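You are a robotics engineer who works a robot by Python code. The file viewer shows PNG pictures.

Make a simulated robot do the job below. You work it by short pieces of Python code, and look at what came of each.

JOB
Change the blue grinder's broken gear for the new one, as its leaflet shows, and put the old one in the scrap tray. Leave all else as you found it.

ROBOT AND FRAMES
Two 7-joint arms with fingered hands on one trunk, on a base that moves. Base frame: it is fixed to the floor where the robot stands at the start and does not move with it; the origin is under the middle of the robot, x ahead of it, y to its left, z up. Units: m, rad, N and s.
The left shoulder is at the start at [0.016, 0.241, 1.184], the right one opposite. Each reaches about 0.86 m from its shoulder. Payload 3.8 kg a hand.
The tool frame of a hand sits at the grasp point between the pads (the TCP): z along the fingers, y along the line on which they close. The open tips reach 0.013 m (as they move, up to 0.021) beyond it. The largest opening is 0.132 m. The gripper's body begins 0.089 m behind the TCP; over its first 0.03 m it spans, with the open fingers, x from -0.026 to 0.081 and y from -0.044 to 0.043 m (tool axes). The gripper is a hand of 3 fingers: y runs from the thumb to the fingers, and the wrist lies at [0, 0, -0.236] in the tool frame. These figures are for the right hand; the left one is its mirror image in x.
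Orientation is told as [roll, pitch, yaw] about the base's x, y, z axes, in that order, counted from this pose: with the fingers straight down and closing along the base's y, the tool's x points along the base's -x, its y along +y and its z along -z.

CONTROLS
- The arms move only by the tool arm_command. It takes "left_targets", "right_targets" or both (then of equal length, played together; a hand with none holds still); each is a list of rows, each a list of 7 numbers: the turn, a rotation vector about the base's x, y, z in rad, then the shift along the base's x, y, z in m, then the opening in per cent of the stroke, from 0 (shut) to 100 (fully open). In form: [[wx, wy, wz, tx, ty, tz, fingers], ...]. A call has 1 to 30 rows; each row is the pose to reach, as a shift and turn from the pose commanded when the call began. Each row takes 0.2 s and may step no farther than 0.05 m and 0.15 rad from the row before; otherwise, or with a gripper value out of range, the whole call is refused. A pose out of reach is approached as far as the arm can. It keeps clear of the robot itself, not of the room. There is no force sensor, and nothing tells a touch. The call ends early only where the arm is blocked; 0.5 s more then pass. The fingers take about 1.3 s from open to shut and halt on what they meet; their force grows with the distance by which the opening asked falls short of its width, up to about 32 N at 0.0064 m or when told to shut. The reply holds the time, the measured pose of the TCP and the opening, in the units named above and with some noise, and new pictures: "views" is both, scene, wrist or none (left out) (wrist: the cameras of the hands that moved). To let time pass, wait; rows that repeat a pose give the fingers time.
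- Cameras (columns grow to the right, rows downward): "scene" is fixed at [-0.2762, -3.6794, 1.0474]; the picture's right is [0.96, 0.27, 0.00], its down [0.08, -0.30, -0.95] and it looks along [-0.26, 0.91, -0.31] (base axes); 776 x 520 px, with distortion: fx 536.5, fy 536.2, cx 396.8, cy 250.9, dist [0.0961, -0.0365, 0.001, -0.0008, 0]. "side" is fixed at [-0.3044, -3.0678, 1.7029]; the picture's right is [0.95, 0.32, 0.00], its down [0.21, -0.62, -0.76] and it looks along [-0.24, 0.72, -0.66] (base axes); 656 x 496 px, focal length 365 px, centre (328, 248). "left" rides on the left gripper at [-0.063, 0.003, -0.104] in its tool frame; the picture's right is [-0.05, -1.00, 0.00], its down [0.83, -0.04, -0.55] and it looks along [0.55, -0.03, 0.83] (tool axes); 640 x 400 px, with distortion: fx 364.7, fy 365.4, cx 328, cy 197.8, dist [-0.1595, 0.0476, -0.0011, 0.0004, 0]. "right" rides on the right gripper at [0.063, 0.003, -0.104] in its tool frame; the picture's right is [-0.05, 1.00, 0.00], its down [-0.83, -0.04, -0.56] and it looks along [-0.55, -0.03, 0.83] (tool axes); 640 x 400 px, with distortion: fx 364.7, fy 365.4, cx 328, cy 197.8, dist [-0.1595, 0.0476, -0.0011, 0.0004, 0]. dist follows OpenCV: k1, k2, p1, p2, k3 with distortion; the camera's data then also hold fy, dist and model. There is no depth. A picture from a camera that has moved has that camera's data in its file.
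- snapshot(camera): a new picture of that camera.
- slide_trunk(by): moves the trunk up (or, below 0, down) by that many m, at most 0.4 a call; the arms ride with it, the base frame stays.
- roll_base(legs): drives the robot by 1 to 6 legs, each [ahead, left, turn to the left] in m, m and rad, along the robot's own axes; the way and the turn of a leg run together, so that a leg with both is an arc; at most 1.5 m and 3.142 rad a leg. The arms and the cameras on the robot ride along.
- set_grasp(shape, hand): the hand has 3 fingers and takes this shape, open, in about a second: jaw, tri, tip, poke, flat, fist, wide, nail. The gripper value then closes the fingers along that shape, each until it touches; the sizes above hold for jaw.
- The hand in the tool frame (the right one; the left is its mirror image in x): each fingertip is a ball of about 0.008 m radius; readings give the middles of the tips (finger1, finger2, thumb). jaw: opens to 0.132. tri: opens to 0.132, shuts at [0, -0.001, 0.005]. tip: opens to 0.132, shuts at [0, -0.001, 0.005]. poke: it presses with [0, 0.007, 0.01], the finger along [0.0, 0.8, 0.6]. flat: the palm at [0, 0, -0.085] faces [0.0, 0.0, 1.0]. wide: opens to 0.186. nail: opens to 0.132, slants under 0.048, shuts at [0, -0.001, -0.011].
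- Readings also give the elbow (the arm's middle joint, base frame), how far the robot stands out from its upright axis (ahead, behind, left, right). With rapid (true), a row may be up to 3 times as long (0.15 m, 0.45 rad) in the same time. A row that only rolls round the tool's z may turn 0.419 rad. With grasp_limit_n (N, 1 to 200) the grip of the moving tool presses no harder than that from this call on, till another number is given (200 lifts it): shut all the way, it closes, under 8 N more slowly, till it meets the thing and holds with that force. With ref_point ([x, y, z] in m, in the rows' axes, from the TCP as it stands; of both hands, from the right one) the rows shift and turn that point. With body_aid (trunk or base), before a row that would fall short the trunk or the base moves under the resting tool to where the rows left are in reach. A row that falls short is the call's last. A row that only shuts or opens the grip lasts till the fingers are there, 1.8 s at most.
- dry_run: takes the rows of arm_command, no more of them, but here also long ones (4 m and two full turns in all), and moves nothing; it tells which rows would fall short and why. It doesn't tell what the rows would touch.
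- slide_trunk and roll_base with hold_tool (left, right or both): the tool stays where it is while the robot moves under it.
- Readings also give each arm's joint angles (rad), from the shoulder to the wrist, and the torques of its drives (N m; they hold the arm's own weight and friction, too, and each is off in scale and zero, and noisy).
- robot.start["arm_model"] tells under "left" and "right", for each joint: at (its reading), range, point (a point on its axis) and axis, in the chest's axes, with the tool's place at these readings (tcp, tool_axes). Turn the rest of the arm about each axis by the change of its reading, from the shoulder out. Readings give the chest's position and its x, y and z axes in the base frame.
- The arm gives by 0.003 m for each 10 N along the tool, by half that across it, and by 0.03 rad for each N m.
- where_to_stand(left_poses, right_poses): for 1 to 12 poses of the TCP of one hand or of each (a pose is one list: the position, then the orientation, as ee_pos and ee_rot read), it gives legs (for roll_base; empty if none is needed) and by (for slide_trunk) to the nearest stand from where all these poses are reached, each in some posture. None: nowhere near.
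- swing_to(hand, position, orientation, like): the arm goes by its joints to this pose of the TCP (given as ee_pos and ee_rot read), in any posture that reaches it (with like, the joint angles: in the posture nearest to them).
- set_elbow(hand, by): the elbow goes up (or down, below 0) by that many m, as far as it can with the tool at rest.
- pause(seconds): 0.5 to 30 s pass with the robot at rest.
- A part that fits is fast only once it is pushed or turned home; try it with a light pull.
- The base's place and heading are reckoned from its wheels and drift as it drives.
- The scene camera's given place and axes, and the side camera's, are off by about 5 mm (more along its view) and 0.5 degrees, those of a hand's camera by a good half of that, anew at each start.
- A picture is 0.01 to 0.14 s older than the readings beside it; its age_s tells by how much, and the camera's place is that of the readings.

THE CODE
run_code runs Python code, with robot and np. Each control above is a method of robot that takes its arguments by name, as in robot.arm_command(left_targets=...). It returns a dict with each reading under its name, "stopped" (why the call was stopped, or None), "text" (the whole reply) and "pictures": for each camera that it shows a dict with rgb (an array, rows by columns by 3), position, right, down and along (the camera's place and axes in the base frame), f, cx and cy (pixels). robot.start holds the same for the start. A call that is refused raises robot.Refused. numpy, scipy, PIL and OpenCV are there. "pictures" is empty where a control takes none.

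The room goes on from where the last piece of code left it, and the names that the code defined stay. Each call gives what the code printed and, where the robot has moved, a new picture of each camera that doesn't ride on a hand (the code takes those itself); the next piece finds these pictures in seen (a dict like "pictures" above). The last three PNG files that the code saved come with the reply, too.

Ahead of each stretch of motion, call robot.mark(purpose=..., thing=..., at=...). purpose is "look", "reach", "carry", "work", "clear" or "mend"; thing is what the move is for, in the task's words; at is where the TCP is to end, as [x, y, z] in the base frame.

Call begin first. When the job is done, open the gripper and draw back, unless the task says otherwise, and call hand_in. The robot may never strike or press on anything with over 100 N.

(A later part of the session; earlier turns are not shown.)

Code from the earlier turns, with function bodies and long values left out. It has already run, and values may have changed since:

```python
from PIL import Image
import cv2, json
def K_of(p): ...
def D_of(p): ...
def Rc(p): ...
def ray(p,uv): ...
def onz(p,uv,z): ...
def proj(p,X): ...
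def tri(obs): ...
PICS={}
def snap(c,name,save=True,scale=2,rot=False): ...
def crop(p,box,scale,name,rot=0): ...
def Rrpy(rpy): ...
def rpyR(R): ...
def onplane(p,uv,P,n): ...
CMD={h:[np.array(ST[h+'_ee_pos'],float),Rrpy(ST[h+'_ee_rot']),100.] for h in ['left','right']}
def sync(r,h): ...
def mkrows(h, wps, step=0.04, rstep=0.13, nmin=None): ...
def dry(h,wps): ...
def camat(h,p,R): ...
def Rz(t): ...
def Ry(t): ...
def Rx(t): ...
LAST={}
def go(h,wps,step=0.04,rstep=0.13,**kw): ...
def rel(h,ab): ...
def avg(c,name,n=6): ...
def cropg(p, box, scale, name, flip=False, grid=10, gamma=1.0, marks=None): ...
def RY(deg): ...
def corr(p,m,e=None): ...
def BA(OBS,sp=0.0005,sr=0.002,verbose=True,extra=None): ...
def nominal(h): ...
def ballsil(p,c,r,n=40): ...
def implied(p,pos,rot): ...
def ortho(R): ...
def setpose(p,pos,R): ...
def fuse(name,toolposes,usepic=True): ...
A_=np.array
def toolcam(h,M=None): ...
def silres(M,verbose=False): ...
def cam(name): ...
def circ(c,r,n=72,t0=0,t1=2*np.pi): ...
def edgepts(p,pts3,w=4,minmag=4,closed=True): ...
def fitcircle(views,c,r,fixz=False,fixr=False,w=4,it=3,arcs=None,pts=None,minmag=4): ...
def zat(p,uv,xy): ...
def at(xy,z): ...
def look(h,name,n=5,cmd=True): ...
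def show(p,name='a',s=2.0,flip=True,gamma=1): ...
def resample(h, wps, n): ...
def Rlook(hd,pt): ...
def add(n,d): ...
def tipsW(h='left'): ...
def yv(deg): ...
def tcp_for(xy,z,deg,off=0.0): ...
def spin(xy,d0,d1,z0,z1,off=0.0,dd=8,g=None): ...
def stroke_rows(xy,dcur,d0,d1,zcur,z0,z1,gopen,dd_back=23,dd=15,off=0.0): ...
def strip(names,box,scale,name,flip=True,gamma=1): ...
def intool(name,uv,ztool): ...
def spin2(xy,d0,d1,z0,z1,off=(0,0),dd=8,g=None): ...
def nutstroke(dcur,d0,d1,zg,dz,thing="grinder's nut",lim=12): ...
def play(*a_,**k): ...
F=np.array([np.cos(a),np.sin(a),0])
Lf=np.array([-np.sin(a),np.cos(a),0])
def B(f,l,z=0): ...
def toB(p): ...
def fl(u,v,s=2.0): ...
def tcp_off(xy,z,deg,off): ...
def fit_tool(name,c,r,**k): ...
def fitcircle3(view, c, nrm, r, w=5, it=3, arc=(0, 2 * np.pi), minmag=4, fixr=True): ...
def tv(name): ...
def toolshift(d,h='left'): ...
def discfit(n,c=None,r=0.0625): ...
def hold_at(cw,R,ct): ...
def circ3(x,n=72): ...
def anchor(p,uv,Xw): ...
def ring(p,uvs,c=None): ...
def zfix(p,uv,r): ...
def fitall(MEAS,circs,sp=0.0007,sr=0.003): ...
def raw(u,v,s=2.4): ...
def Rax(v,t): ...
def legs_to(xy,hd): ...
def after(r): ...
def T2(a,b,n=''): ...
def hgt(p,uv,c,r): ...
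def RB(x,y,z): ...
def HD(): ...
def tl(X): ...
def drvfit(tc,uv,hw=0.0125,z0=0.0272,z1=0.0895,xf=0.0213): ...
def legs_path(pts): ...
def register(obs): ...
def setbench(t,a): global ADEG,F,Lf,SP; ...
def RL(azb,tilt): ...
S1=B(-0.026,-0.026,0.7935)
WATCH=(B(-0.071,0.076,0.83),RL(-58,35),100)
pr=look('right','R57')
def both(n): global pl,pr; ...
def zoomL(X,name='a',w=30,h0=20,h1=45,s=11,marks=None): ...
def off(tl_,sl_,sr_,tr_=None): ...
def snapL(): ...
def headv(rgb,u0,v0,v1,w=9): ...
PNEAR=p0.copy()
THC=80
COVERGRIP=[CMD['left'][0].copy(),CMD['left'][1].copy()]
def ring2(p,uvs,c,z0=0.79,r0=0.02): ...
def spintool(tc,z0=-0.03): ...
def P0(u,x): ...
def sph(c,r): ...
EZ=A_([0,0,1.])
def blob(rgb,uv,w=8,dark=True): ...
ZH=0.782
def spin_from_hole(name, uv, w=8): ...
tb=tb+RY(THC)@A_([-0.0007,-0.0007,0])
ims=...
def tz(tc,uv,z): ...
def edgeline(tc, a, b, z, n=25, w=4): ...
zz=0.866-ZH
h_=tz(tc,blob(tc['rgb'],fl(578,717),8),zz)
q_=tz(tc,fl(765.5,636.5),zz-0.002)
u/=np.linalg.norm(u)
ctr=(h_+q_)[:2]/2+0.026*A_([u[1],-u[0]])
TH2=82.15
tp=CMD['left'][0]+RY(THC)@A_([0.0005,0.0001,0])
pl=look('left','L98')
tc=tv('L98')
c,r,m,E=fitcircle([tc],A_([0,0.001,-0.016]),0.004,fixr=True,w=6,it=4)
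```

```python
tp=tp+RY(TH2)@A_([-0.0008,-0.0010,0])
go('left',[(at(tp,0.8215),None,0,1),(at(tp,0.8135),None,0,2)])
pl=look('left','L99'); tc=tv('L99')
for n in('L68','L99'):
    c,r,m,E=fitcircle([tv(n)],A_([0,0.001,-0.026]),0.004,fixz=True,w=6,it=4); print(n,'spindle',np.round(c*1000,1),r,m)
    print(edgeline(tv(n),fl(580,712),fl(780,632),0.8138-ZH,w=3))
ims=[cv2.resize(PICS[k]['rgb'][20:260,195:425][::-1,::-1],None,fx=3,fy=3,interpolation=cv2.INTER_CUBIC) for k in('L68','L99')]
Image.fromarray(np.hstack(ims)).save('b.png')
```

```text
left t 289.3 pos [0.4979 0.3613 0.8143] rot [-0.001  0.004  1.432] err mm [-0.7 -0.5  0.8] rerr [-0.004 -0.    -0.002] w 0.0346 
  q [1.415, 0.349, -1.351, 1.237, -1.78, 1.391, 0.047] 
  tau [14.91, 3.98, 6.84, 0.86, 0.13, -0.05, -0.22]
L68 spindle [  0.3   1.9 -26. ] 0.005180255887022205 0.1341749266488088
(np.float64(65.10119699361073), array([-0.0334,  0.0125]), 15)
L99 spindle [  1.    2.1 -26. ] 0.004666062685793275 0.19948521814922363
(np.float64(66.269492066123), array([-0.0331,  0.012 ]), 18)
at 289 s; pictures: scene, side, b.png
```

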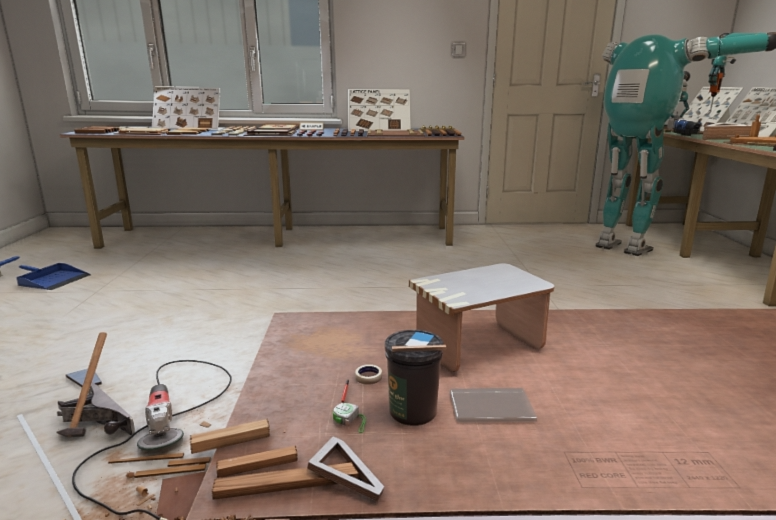

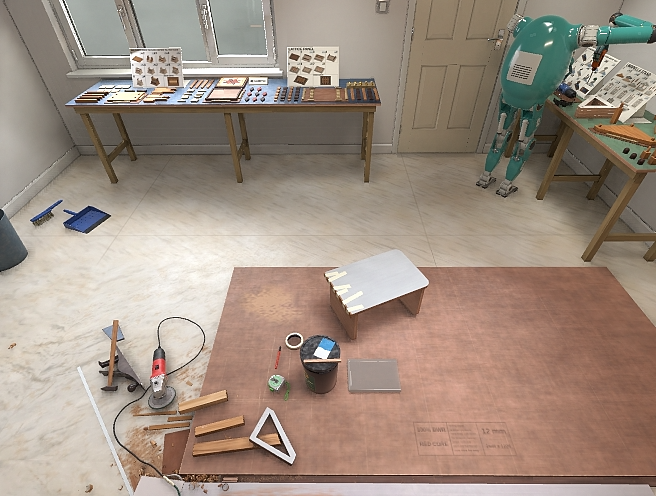

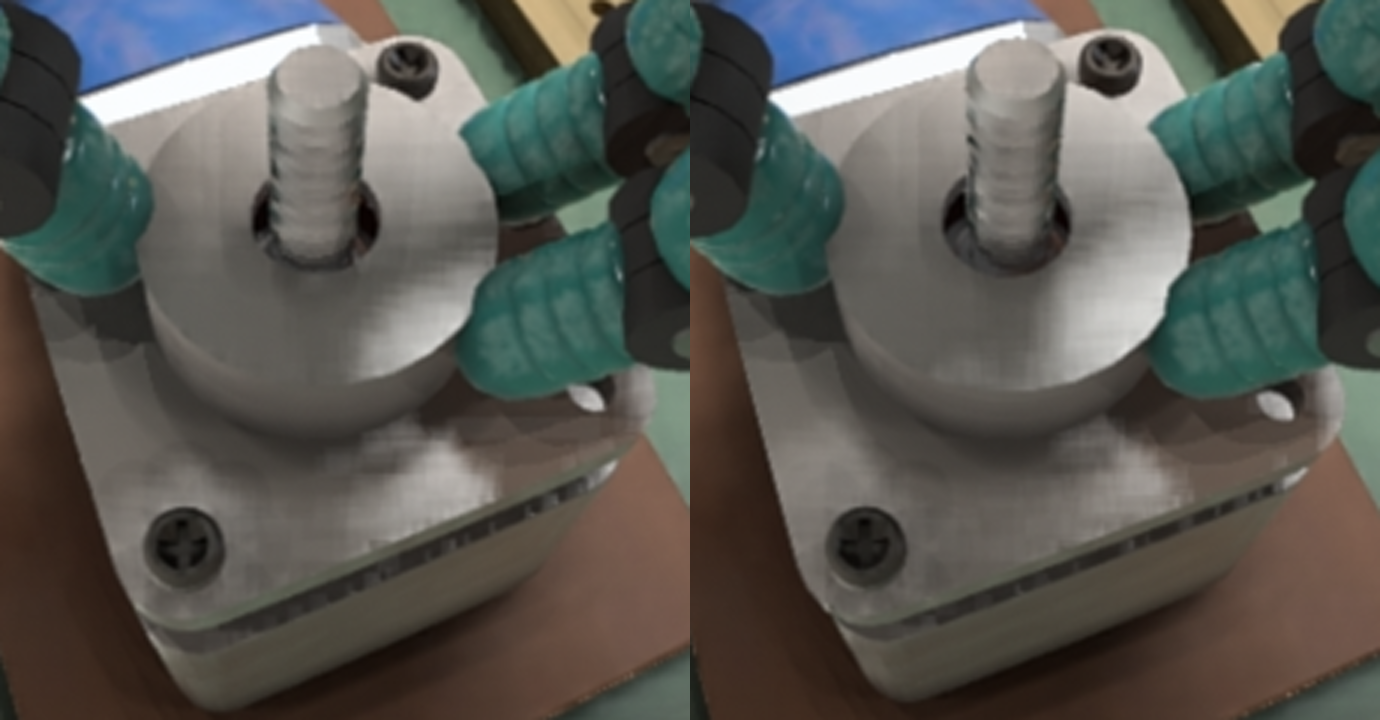

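```python
tp=tp+RY(TH2)@A_([0.0005,0.0007,0])
go('left',[(at(tp,0.8105),None,0,1),(at(tp,0.8065),None,0,1),(at(tp,0.8025),None,0,2)])
pl=look('left','L100'); print(LAST['left_fingertips'])
ims=[cv2.resize(PICS[k]['rgb'][20:280,195:425][::-1,::-1],None,fx=3,fy=3,interpolation=cv2.INTER_CUBIC) for k in('L67','L100')]
Image.fromarray(np.hstack(ims)).save('b.png')
```

```text
left t 290.5 pos [0.4985 0.3615 0.8032] rot [-0.001  0.004  1.434] err mm [0.7 0.1 0.7] rerr [-0.004 -0.     0.   ] w 0.0348 
  q [1.401, 0.342, -1.361, 1.227, -1.792, 1.374, 0.044] 
  tau [15.5, 4.18, 6.92, 1.19, 0.21, 0.26, -0.23]
[[-0.0121, 0.0251, 0.0051], [0.0117, 0.0251, 0.0062], [-0.0004, -0.0251, 0.004]]
at 290 s; pictures: scene, side, b.png
```

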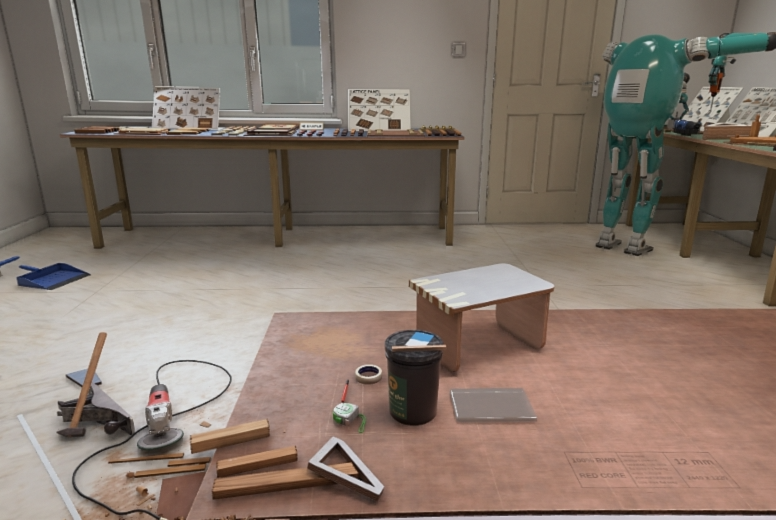

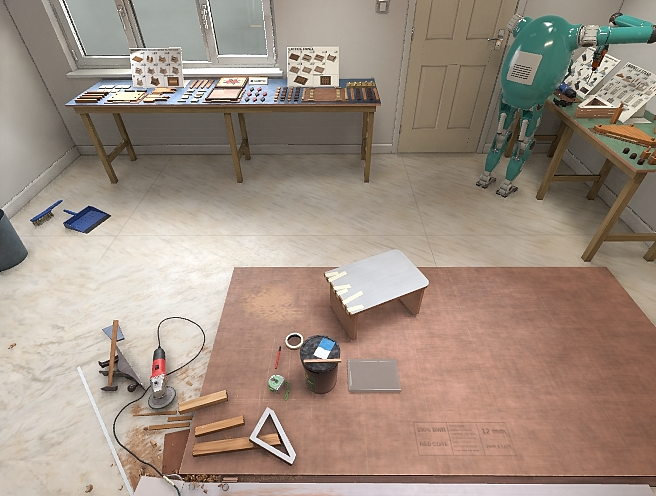

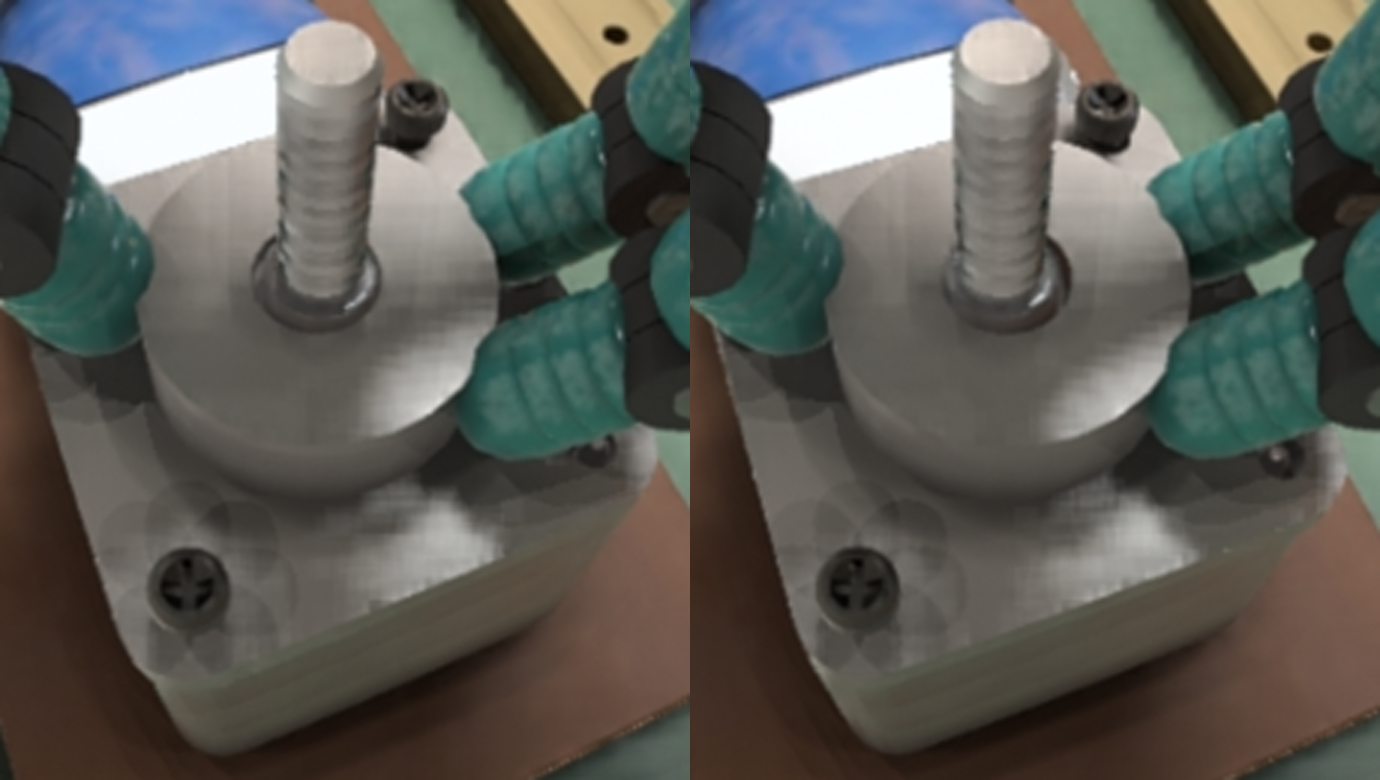

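```python
go('left',[(at(tp+RY(TH2)@A_([-0.0002,-0.0006,0]),0.802),None,0,1)],quiet=True)
robot.mark(purpose='clear',thing="grinder's cover",at=list(map(float,at(tp,0.865))))
go('left',[(at(tp,0.8035),None,40,1),(at(tp,0.83),None,50,1),(at(tp,0.865),None,56,1)],quiet=True)
pA=look('left','L101')
RF=RL(-58,50); DAX=B(-0.055,0.0); ZS=0.94
ug=np.cos(np.radians(32))*F+np.sin(np.radians(32))*Lf; ua=np.cos(np.radians(-58))*F+np.sin(np.radians(-58))*Lf
thumb=A_([0,-0.0755,0.004])
LF=at(DAX,ZS)+ug*(0.030+0.009+0.007)-RF@thumb
print(toB(LF))
robot.mark(purpose='reach',thing="screwdriver's direction slide",at=list(map(float,LF)))
abl=mkrows('left',[(B(-0.035,0.0,0.90),RL(-95,18),75,4),(LF,RF,100,8)])
abr=mkrows('right',[(None,None,0,3),(at(DAX+0.06*ua,ZS+0.062),None,0,7),(at(DAX+0.03*ua,ZS+0.059),None,0,2)])
print(robot.dry_run(left_targets=rel('left',abl),right_targets=rel('right',abr))['text'])
ims=[cv2.resize(PICS[k]['rgb'][5:195,235:410][::-1,::-1],None,fx=4,fy=4,interpolation=cv2.INTER_CUBIC) for k in('L66','L101')]
Image.fromarray(np.hstack(ims)).save('b.png')
```

```text
[-0.0816 -0.013   0.9426]
every row is in reach
left fingertips at the last pose, as now bent (base frame): [[0.388, 0.297, 0.931], [0.4, 0.287, 0.949], [0.452, 0.357, 0.941]]
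right fingertips at the last pose, as now bent (base frame): [[0.456, 0.299, 0.994], [0.438, 0.316, 0.994], [0.482, 0.346, 0.995]]
at 292 s; pictures: scene, side, b.png
```

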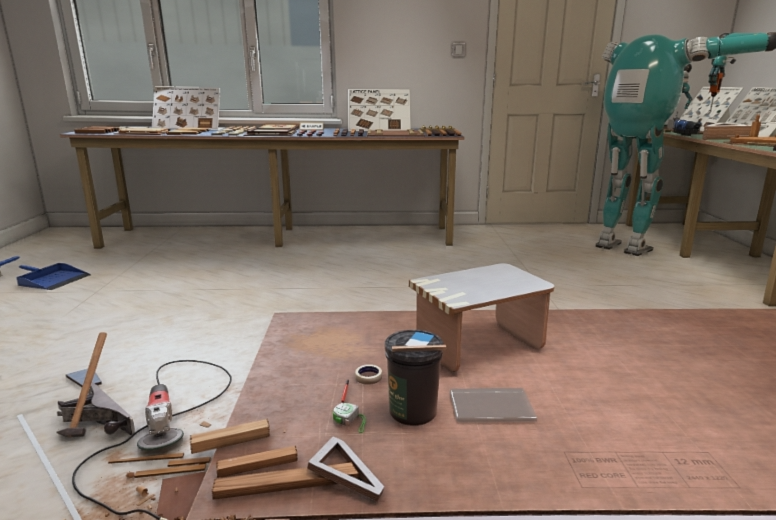

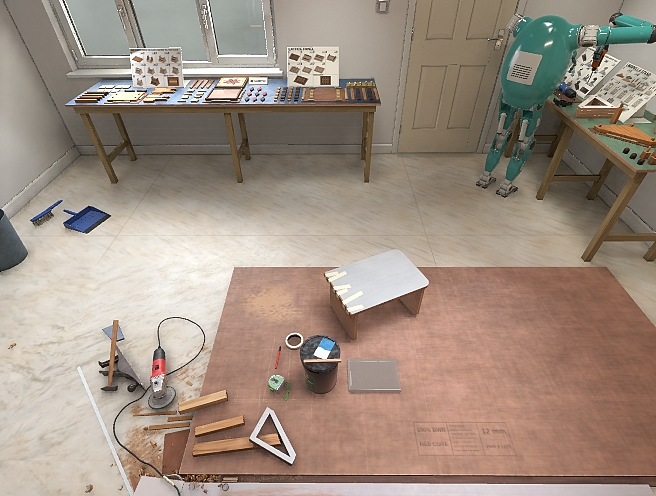

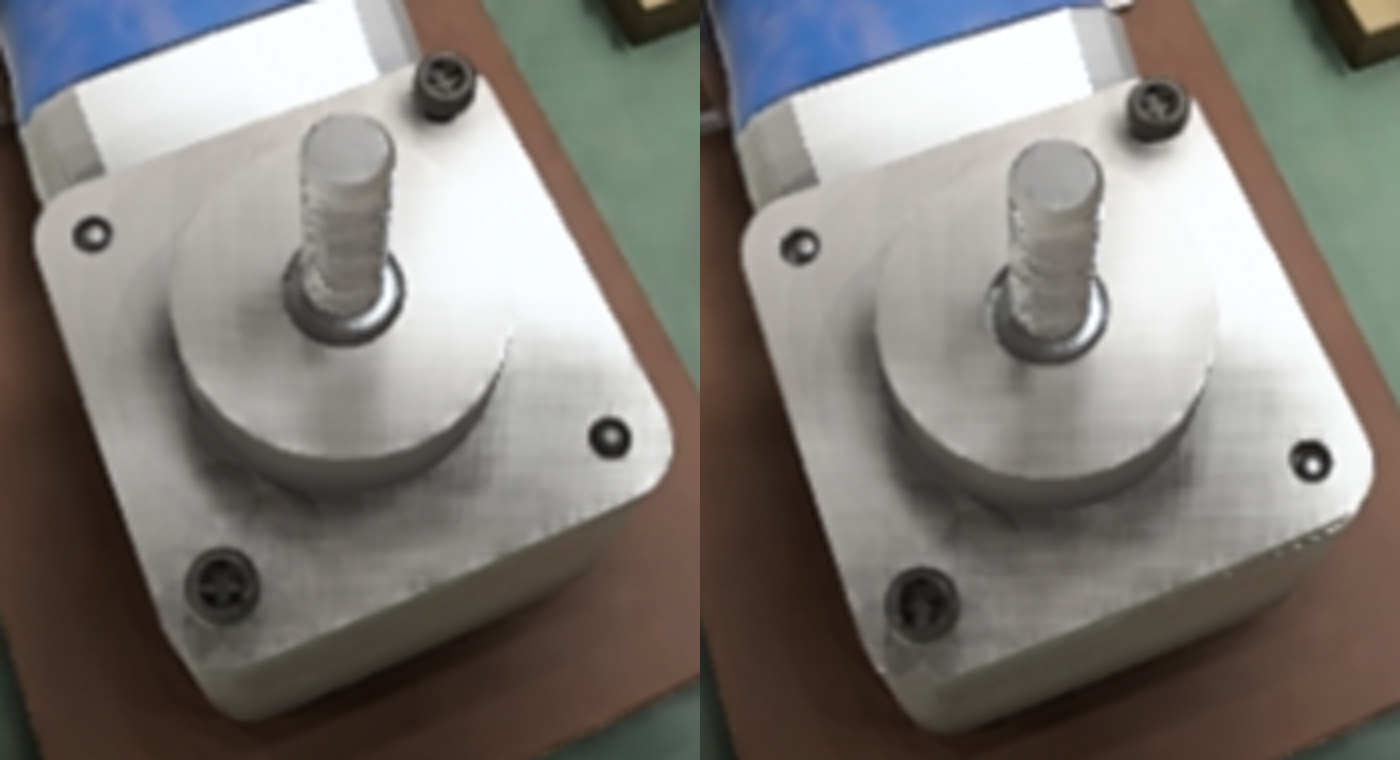

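```python
play(left=abl,right=abr)
both(102); show(pl,'a',2.0); show(pr,'b',2.0); print(toB(A_(LAST['left_elbow'])),LAST['left_fingertips'])
```

```text
left t 294.8 pos [0.4193 0.3261 0.9447] rot [-0.003  0.873  2.399] err mm [-1.1 -1.4  2.1] rerr [ 0.001 -0.002 -0.   ] w 0.1315 
  q [0.958, 0.897, -0.827, 1.84, -1.302, 1.07, 0.705] 
  tau [12.45, 6.52, 8.66, 2.34, 0.65, -0.38, -0.2]
right t 294.8 pos [0.4676 0.3256 0.9979] rot [0.004 0.    2.406] err mm [ 2.9 -1.4 -1.1] rerr [-0.003  0.003  0.004] w 0.037 
  q [1.56, 0.583, -1.084, 1.656, 1.541, -1.735, -1.611] 
  tau [17.12, 5.26, 7.43, 0.68, -0.1, 0.06, 0.1]
[-0.4686  0.1948  1.0662] [[-0.0117, 0.0738, 0.0048], [0.0122, 0.0736, 0.0048], [-0.0002, -0.075, 0.0035]]
at 295 s; pictures: scene, side, a.png, b.png
```

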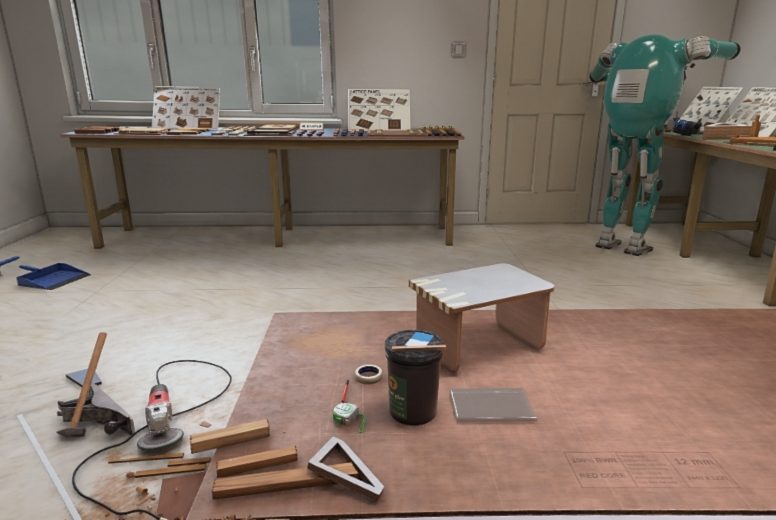

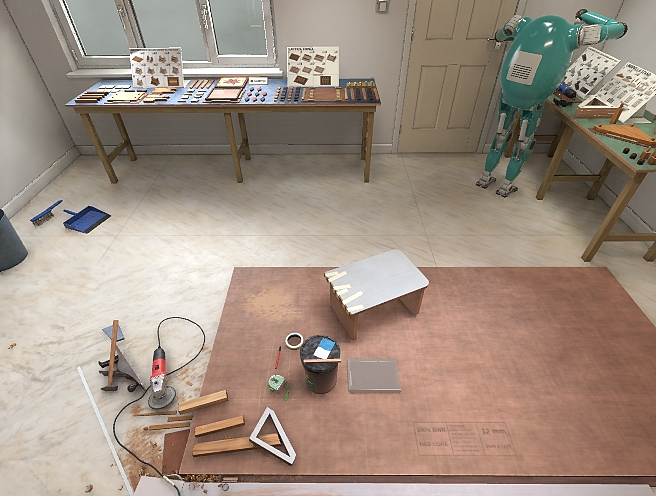

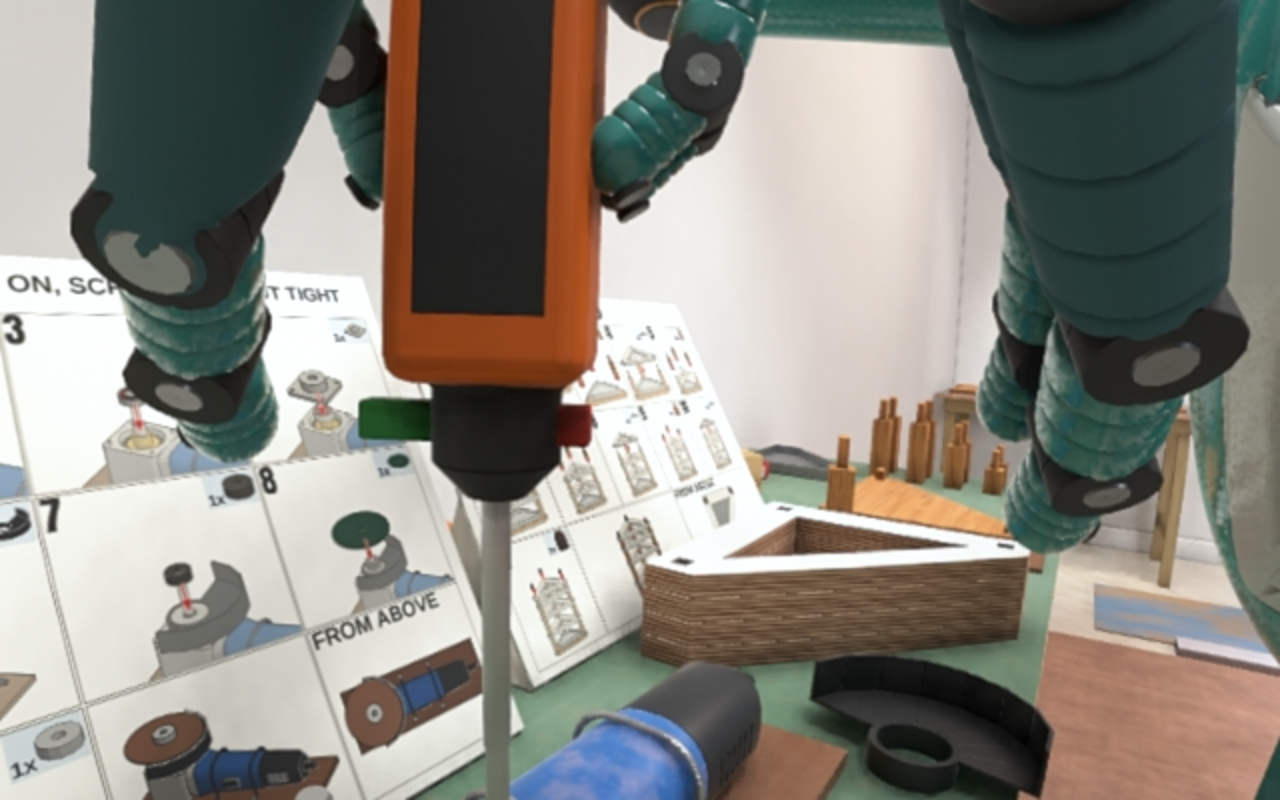

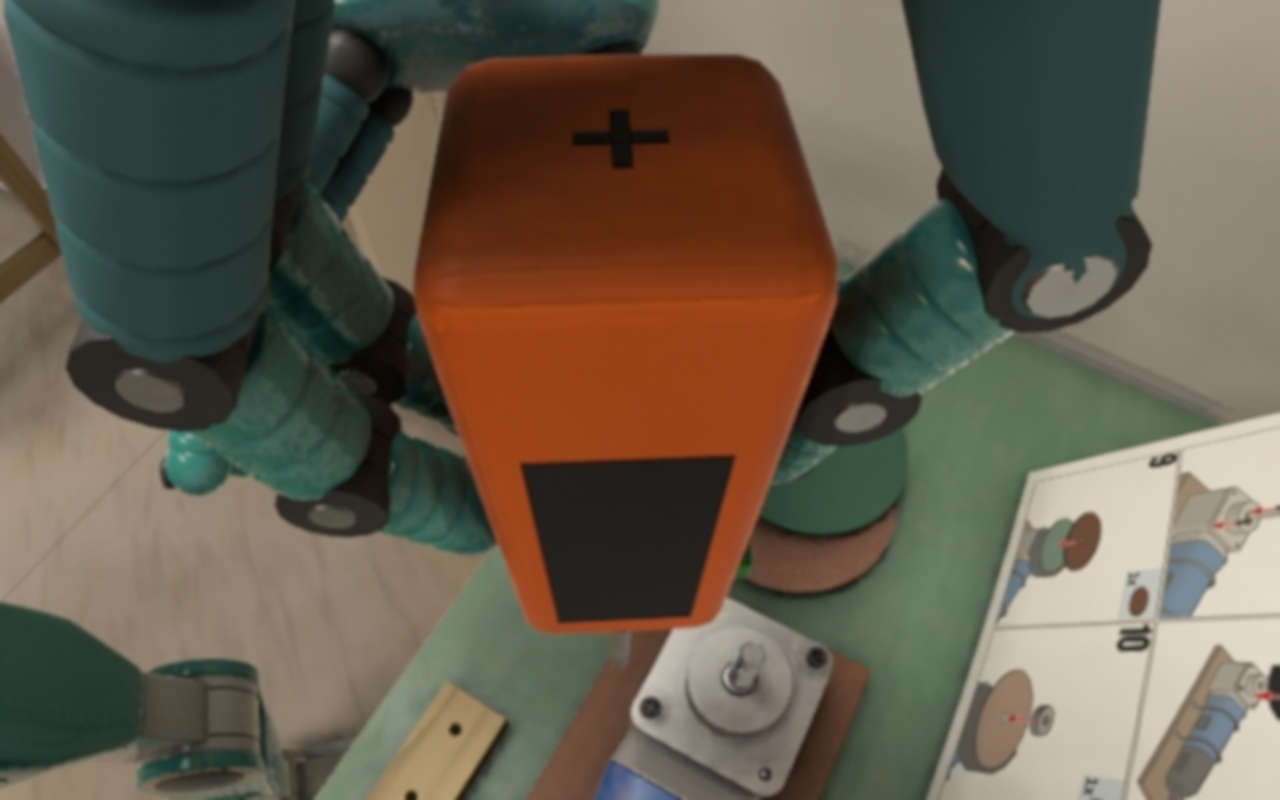

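```python
def slidem(p,pts):
    ax=CMD['right'][0]; th=CMD['left'][0]+CMD['left'][1]@A_(LAST['left_fingertips'][2]); out={}
    for n,u,dz in pts:
        X=onplane(p,fl(*u),ax-ua*dz,ua); out[n]=X; print(n,'along ug from axis',round((X-ax)@ug*1000,1),'z',round(X[2],4),'from thumb',np.round([(X-th)@ug*1000,(X-th)@ua*1000,(X-th)[2]*1000],1))
    return out
o=slidem(pl,[('green top',(360,398),0),('green bot',(360,438),0.004),('red',(592,425),0),('chuck l',(431,420),0),('chuck r',(561,420),0),('body bottom',(490,386),0.016),('body l',(382,340),-0.016),('body r',(598,340),0.016)])
```

```text
green top along ug from axis 31.3 z 0.9421 from thumb [-14.2  30.5   1.9]
green bot along ug from axis 29.7 z 0.9337 from thumb [-15.8  26.5  -6.5]
red along ug from axis -21.3 z 0.9382 from thumb [-66.8  30.5  -1.9]
chuck l along ug from axis 14.7 z 0.9378 from thumb [-30.8  30.5  -2.3]
chuck r along ug from axis -14.5 z 0.9391 from thumb [-60.   30.5  -1.1]
body bottom along ug from axis -1.9 z 0.9474 from thumb [-47.4  14.5   7.3]
body l along ug from axis 32.1 z 0.9547 from thumb [-13.4  46.5  14.5]
body r along ug from axis -23.0 z 0.9572 from thumb [-68.5  14.5  17.1]
at 295 s; pictures: none, as the robot has not moved
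```

```python
pr0=CMD['right'][0]-0.031*ua+A_([0,0,0.0025])
go('right',[(pr0,None,0,2),(pr0+0.004*ug,None,0,1)],quiet=True)
robot.mark(purpose='work',thing="screwdriver's direction slide",at=list(map(float,pr0+0.014*ug)))
go('right',[(pr0+0.012*ug,None,0,3)])
both(103); show(pl,'a',2.0); show(pr,'b',2.0); print(LAST['left_fingertips'],LAST['left_joint torques'])
```

```text
right t 296.9 pos [0.4493 0.3561 1.0011] rot [ 0.01  -0.001  2.404] err mm [-0.6 -0.7 -0.4] rerr [-0.007  0.007  0.002] w 0.0374 
  q [1.604, 0.483, -1.093, 1.504, 1.532, -1.735, -1.656] 
  tau [18.5, 5.66, 7.34, -0.63, -0.92, 0.13, 0.03]
[[-0.0117, 0.0738, 0.0048], [0.0122, 0.0736, 0.0048], [0.0003, -0.0776, 0.003]] [12.65, 6.03, 7.2, 3.92, 1.23, 0.17, -0.22]
at 297 s; pictures: scene, side, a.png, b.png
```

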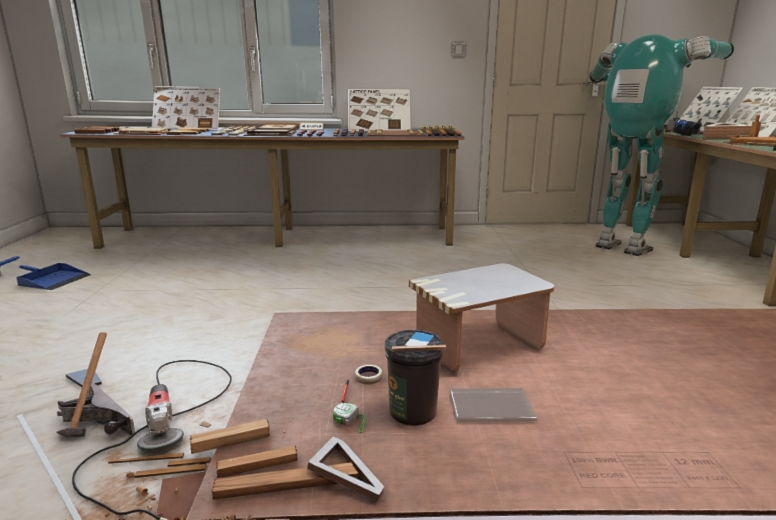

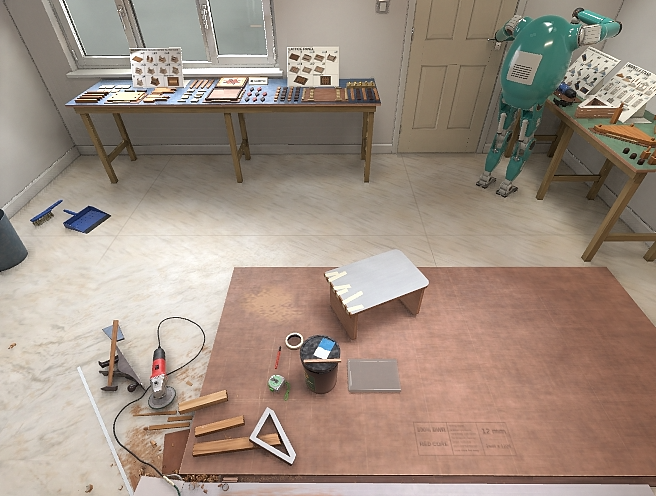

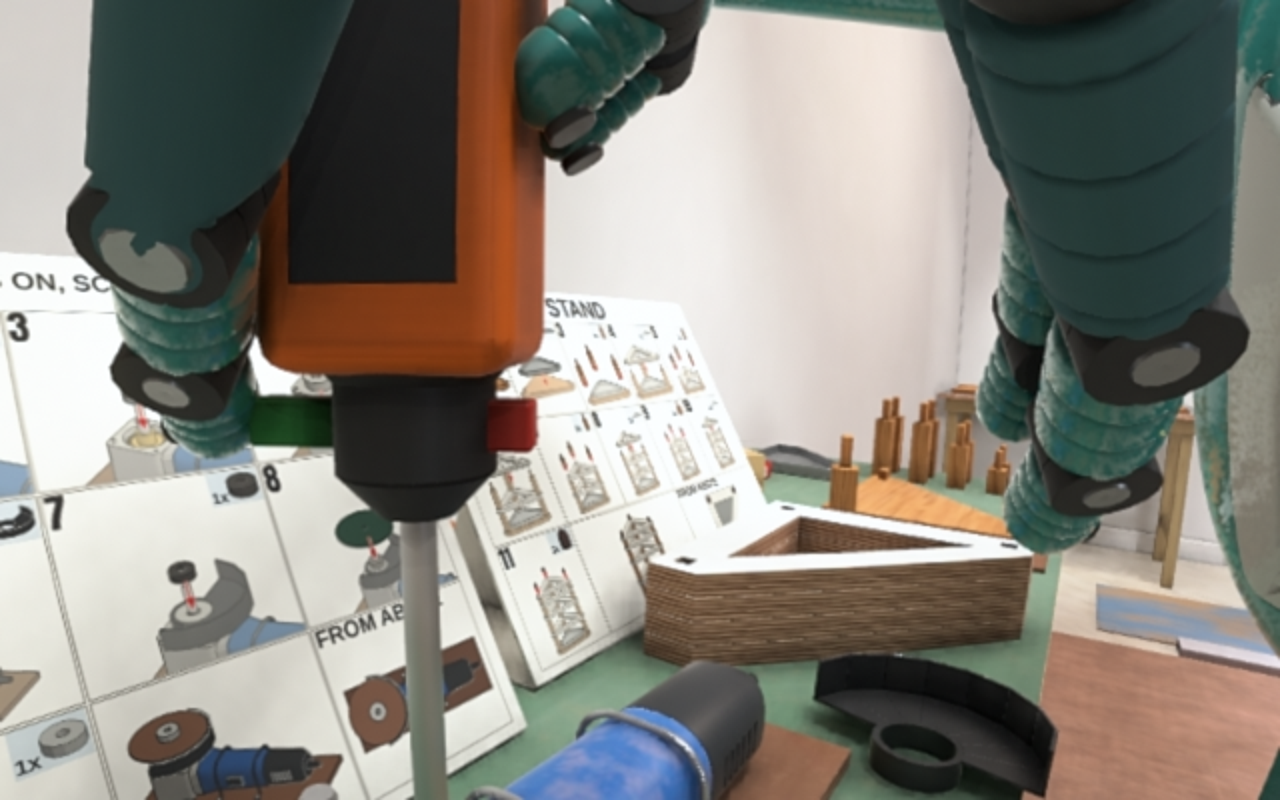

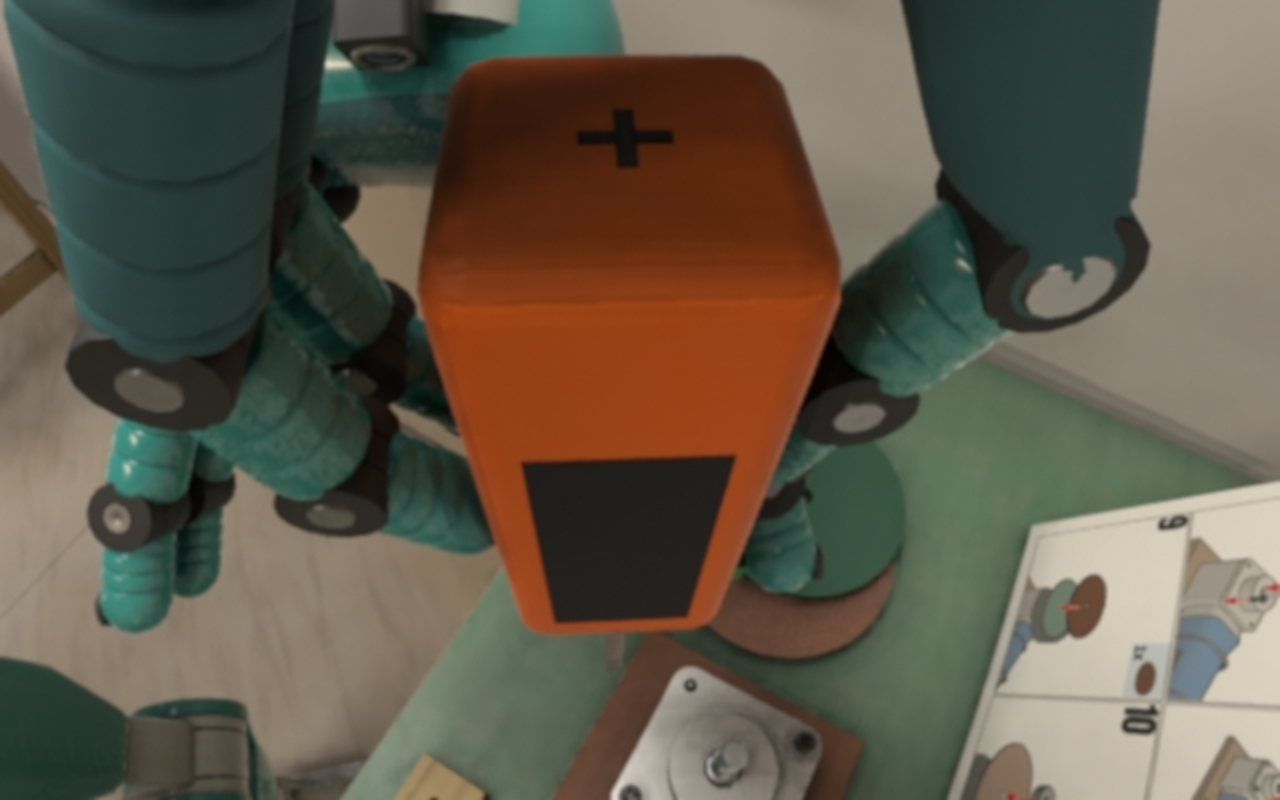

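```python
go('right',[(pr0+0.017*ug,None,0,2)])
both(104); show(pl,'a',2.0); print(LAST['left_fingertips'],LAST['left_joint torques'])
```

```text
right t 297.8 pos [0.4514 0.3591 1.0023] rot [ 0.015 -0.002  2.41 ] err mm [-1.8 -1.4  0.8] rerr [-0.01   0.012  0.008] w 0.0369 
  q [1.606, 0.48, -1.093, 1.482, 1.534, -1.735, -1.677] 
  tau [19.19, 7.17, 7.12, -1.42, -1.88, 0.3, 0.13]
[[-0.0117, 0.0738, 0.0048], [0.0122, 0.0736, 0.0048], [0.0005, -0.0741, 0.0036]] [12.49, 5.1, 6.57, 5.66, 1.86, 0.6, -0.29]
at 298 s; pictures: scene, side, a.png
```

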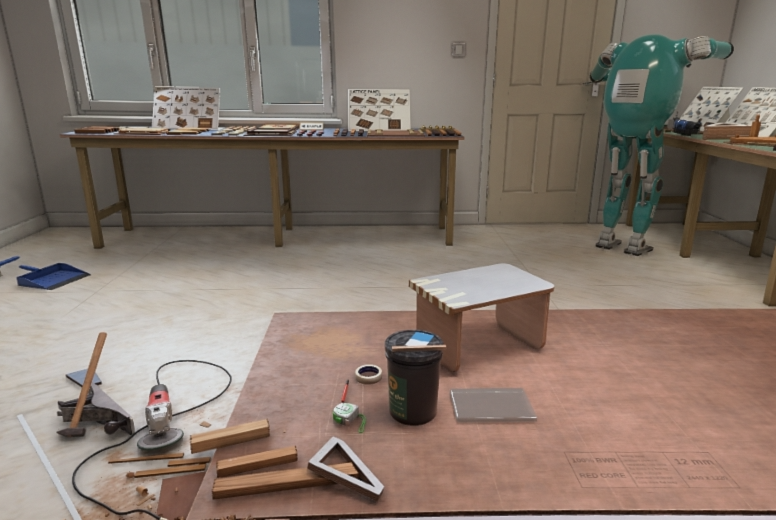

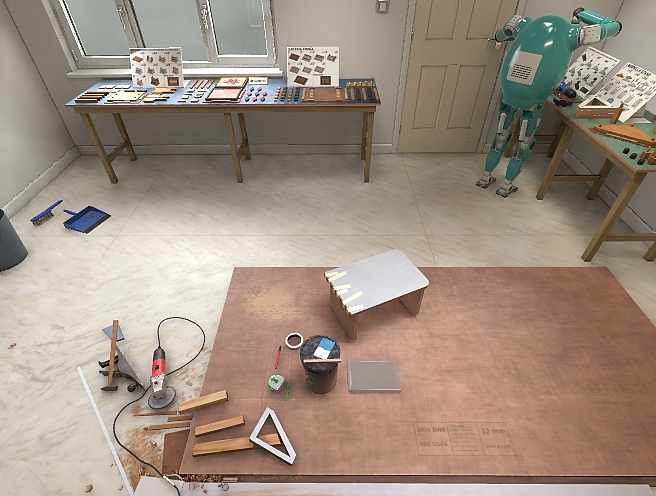

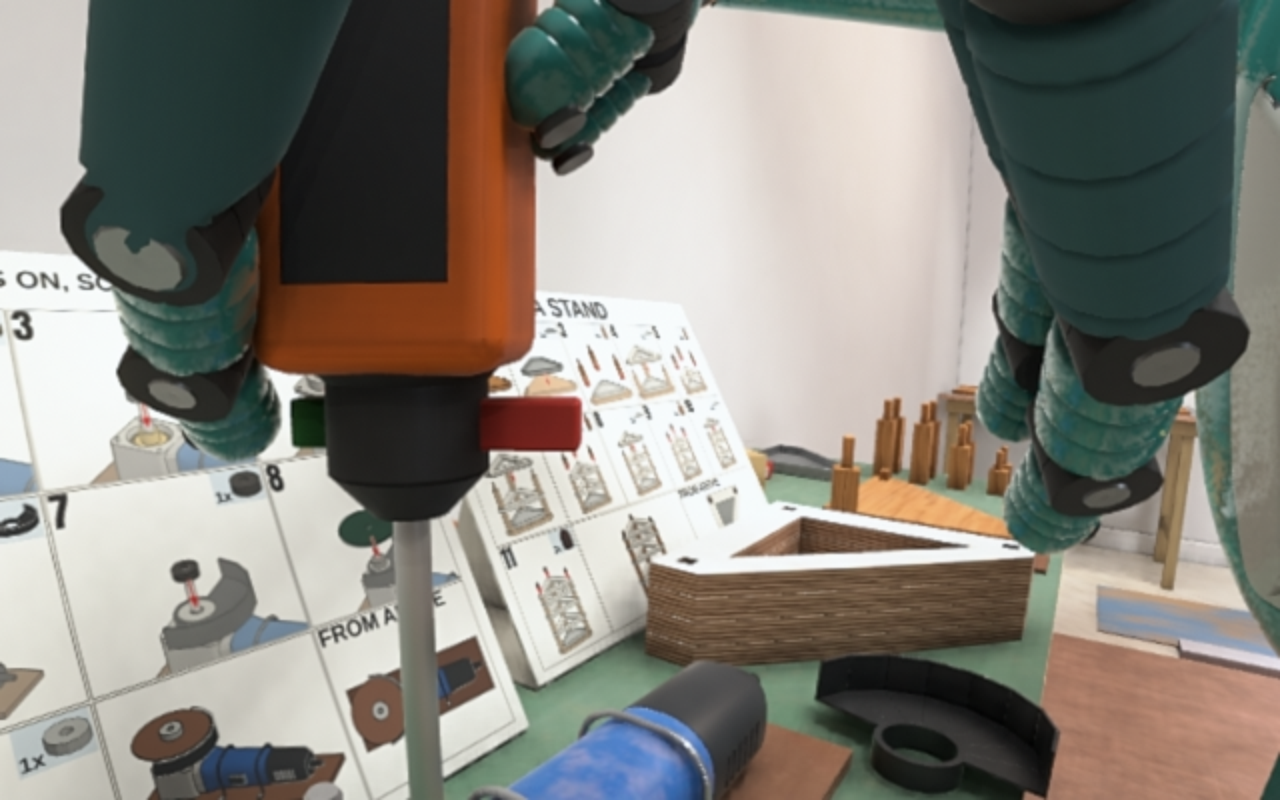

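```python
robot.mark(purpose='reach',thing='near cover screw',at=list(map(float,at(PNEAR,0.955))))
abr=mkrows('right',[(pr0+0.004*ug,None,0,1),(pr0+0.002*ug+0.02*ua,None,0,1),(at(PNEAR,0.995),None,0,2),(at(PNEAR,0.972),None,0,2),(at(PNEAR,0.962),None,0,2)])
abl=mkrows('left',[(None,None,100,1),(LF-0.03*ua+A_([0,0,-0.005]),RL(-58,47),100,1),(B(-0.088,0.05,0.885),RL(-58,41),100,2),(WATCH[0],WATCH[1],100,3)])
play(left=abl,right=abr)
both(105); zoomL(S1); cropg(pr,(305,45,355,90),16,'b',flip=True,grid=10); show(pl,'c',2.0)
```

```text
left t 299.8 pos [0.4037 0.4122 0.8308] rot [0.001 0.612 2.401] err mm [-3.  -3.9  0.8] rerr [-0.001 -0.    -0.001] w 0.1316 
  q [1.0, 0.806, -0.969, 1.485, -1.445, 1.157, 0.501] 
  tau [14.27, 7.63, 7.74, 3.16, 0.43, -0.28, -0.17]
right t 299.8 pos [0.4815 0.3285 0.9619] rot [ 0.004 -0.002  2.405] err mm [-0.3 -1.2 -0.1] rerr [-0.002  0.004  0.003] w 0.0369 
  q [1.499, 0.592, -1.122, 1.639, 1.484, -1.679, -1.658] 
  tau [17.53, 5.05, 7.46, 0.92, -0.04, 0.04, 0.1]
at 300 s; pictures: scene, side, a.png, b.png, c.png
```

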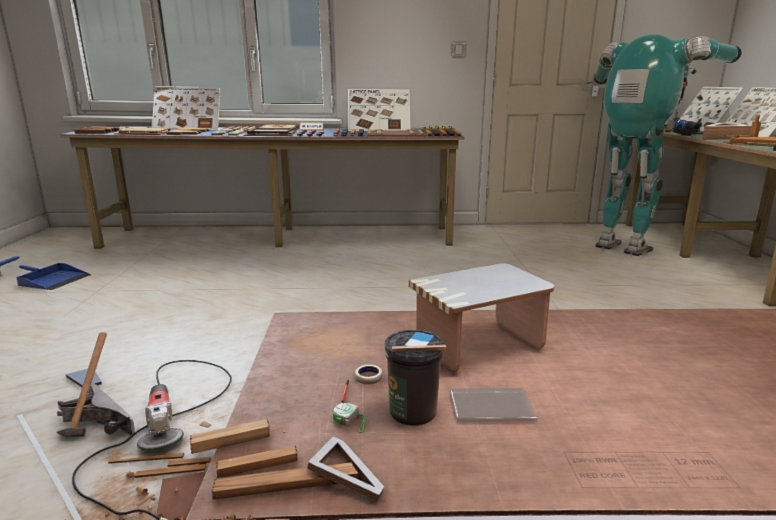

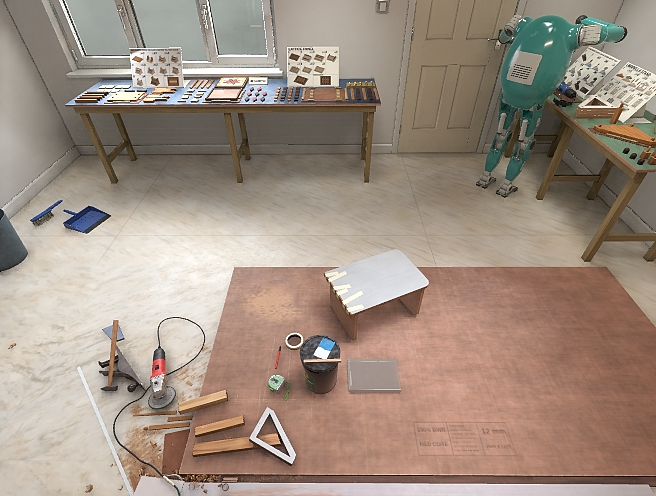

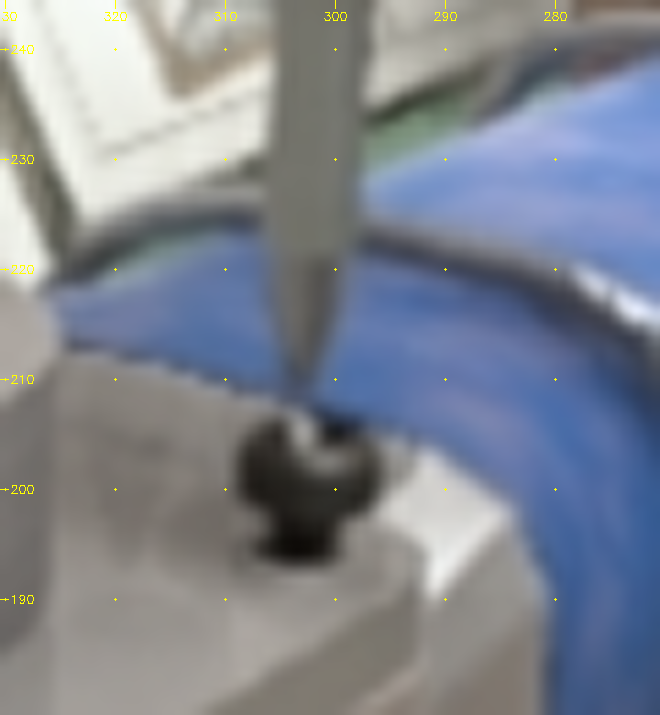

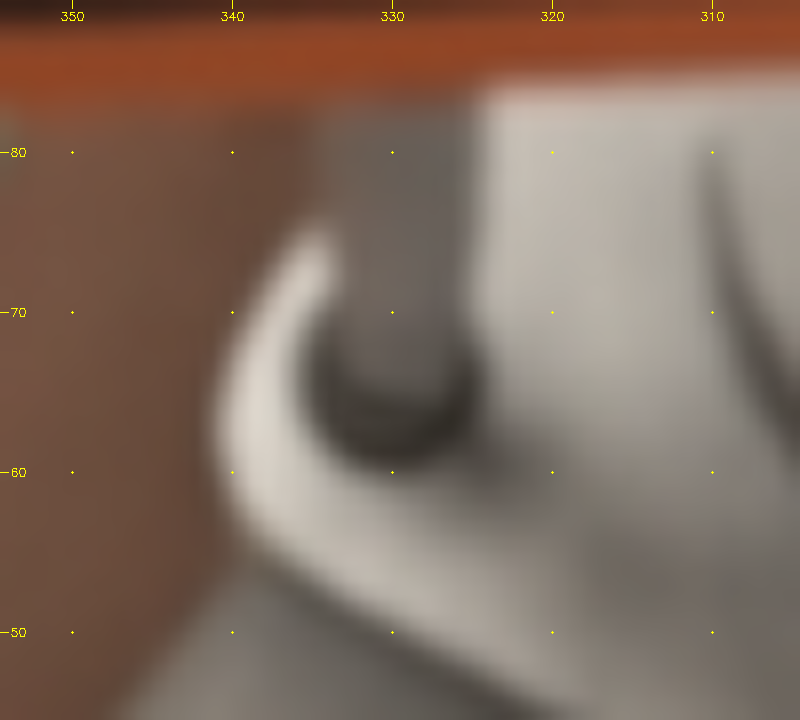

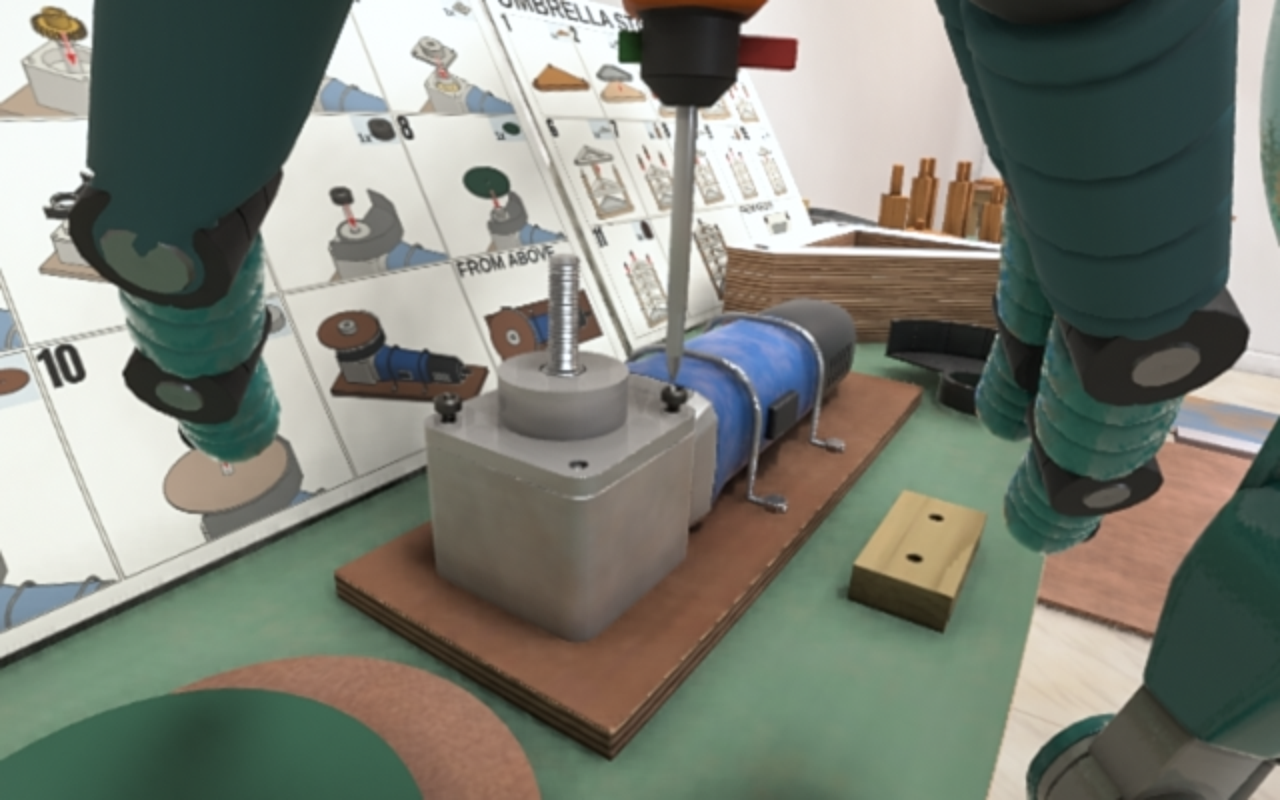

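```python
TIPR=(329.2,66.2)
d=off((303.0,208),(302.3,204.3),(330.0,66.3))
p0=CMD['right'][0]-A_([d[0],d[1],0])*0.8; zc=CMD['right'][0][2]-d[2]; print(zc)
robot.mark(purpose='work',thing='near cover screw',at=list(map(float,at(p0,zc-0.008))))
go('right',[(at(p0,zc-0.001),None,0,1),(at(p0,zc-0.004),None,0,1),(at(p0,zc-0.007),None,0,1),(at(p0,zc-0.009),None,0,8)])
hist=[PICS['L105']['rgb'],snapL()]
go('right',[(at(p0,zc-0.0118),None,0,12)]); hist.append(snapL())
go('right',[(None,None,0,8)])
both(106); hist.append(PICS['L106']['rgb'])
Image.fromarray(np.hstack([cv2.resize(i[180:230,285:322][::-1,::-1],None,fx=9,fy=9,interpolation=cv2.INTER_CUBIC) for i in hist])).save('a.png'); show(pr,'b',2.0)
```

```text
tip-screw mm [ 0.9 -0.   2.4] screw [-0.024  -0.0267  0.7956] [array([0.6, 0. ]), array([ 0.5, -0. ])] [array([0.6, 0. ]), array([ 0.5, -0. ])]
0.9596494864763734
right t 302.3 pos [0.4799 0.3296 0.9547] rot [ 0.003 -0.005  2.404] err mm [-1.2 -0.1  4.1] rerr [0.001 0.006 0.002] w 0.0369 
  q [1.491, 0.583, -1.127, 1.628, 1.471, -1.669, -1.663] 
  tau [14.34, 3.08, 3.55, 0.07, -0.22, 0.03, 0.05]
right t 305.2 pos [0.4801 0.3289 0.9528] rot [ 0.001 -0.005  2.404] err mm [-1.  -0.8  5. ] rerr [0.003 0.004 0.002] w 0.0371 
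  q [1.485, 0.586, -1.129, 1.639, 1.466, -1.665, -1.66] 
  tau [12.57, 3.08, 3.54, 0.6, -0.17, 0.08, 0.1]
right t 307.0 pos [0.4798 0.3298 0.9517] rot [-0.001 -0.004  2.407] err mm [-1.3  0.1  3.9] rerr [0.003 0.002 0.005] w 0.0374 
  q [1.484, 0.586, -1.131, 1.639, 1.464, -1.663, -1.662] 
  tau [14.22, 3.48, 4.25, 0.39, -0.03, -0.03, 0.12]
at 308 s; pictures: scene, side, a.png, b.png
```

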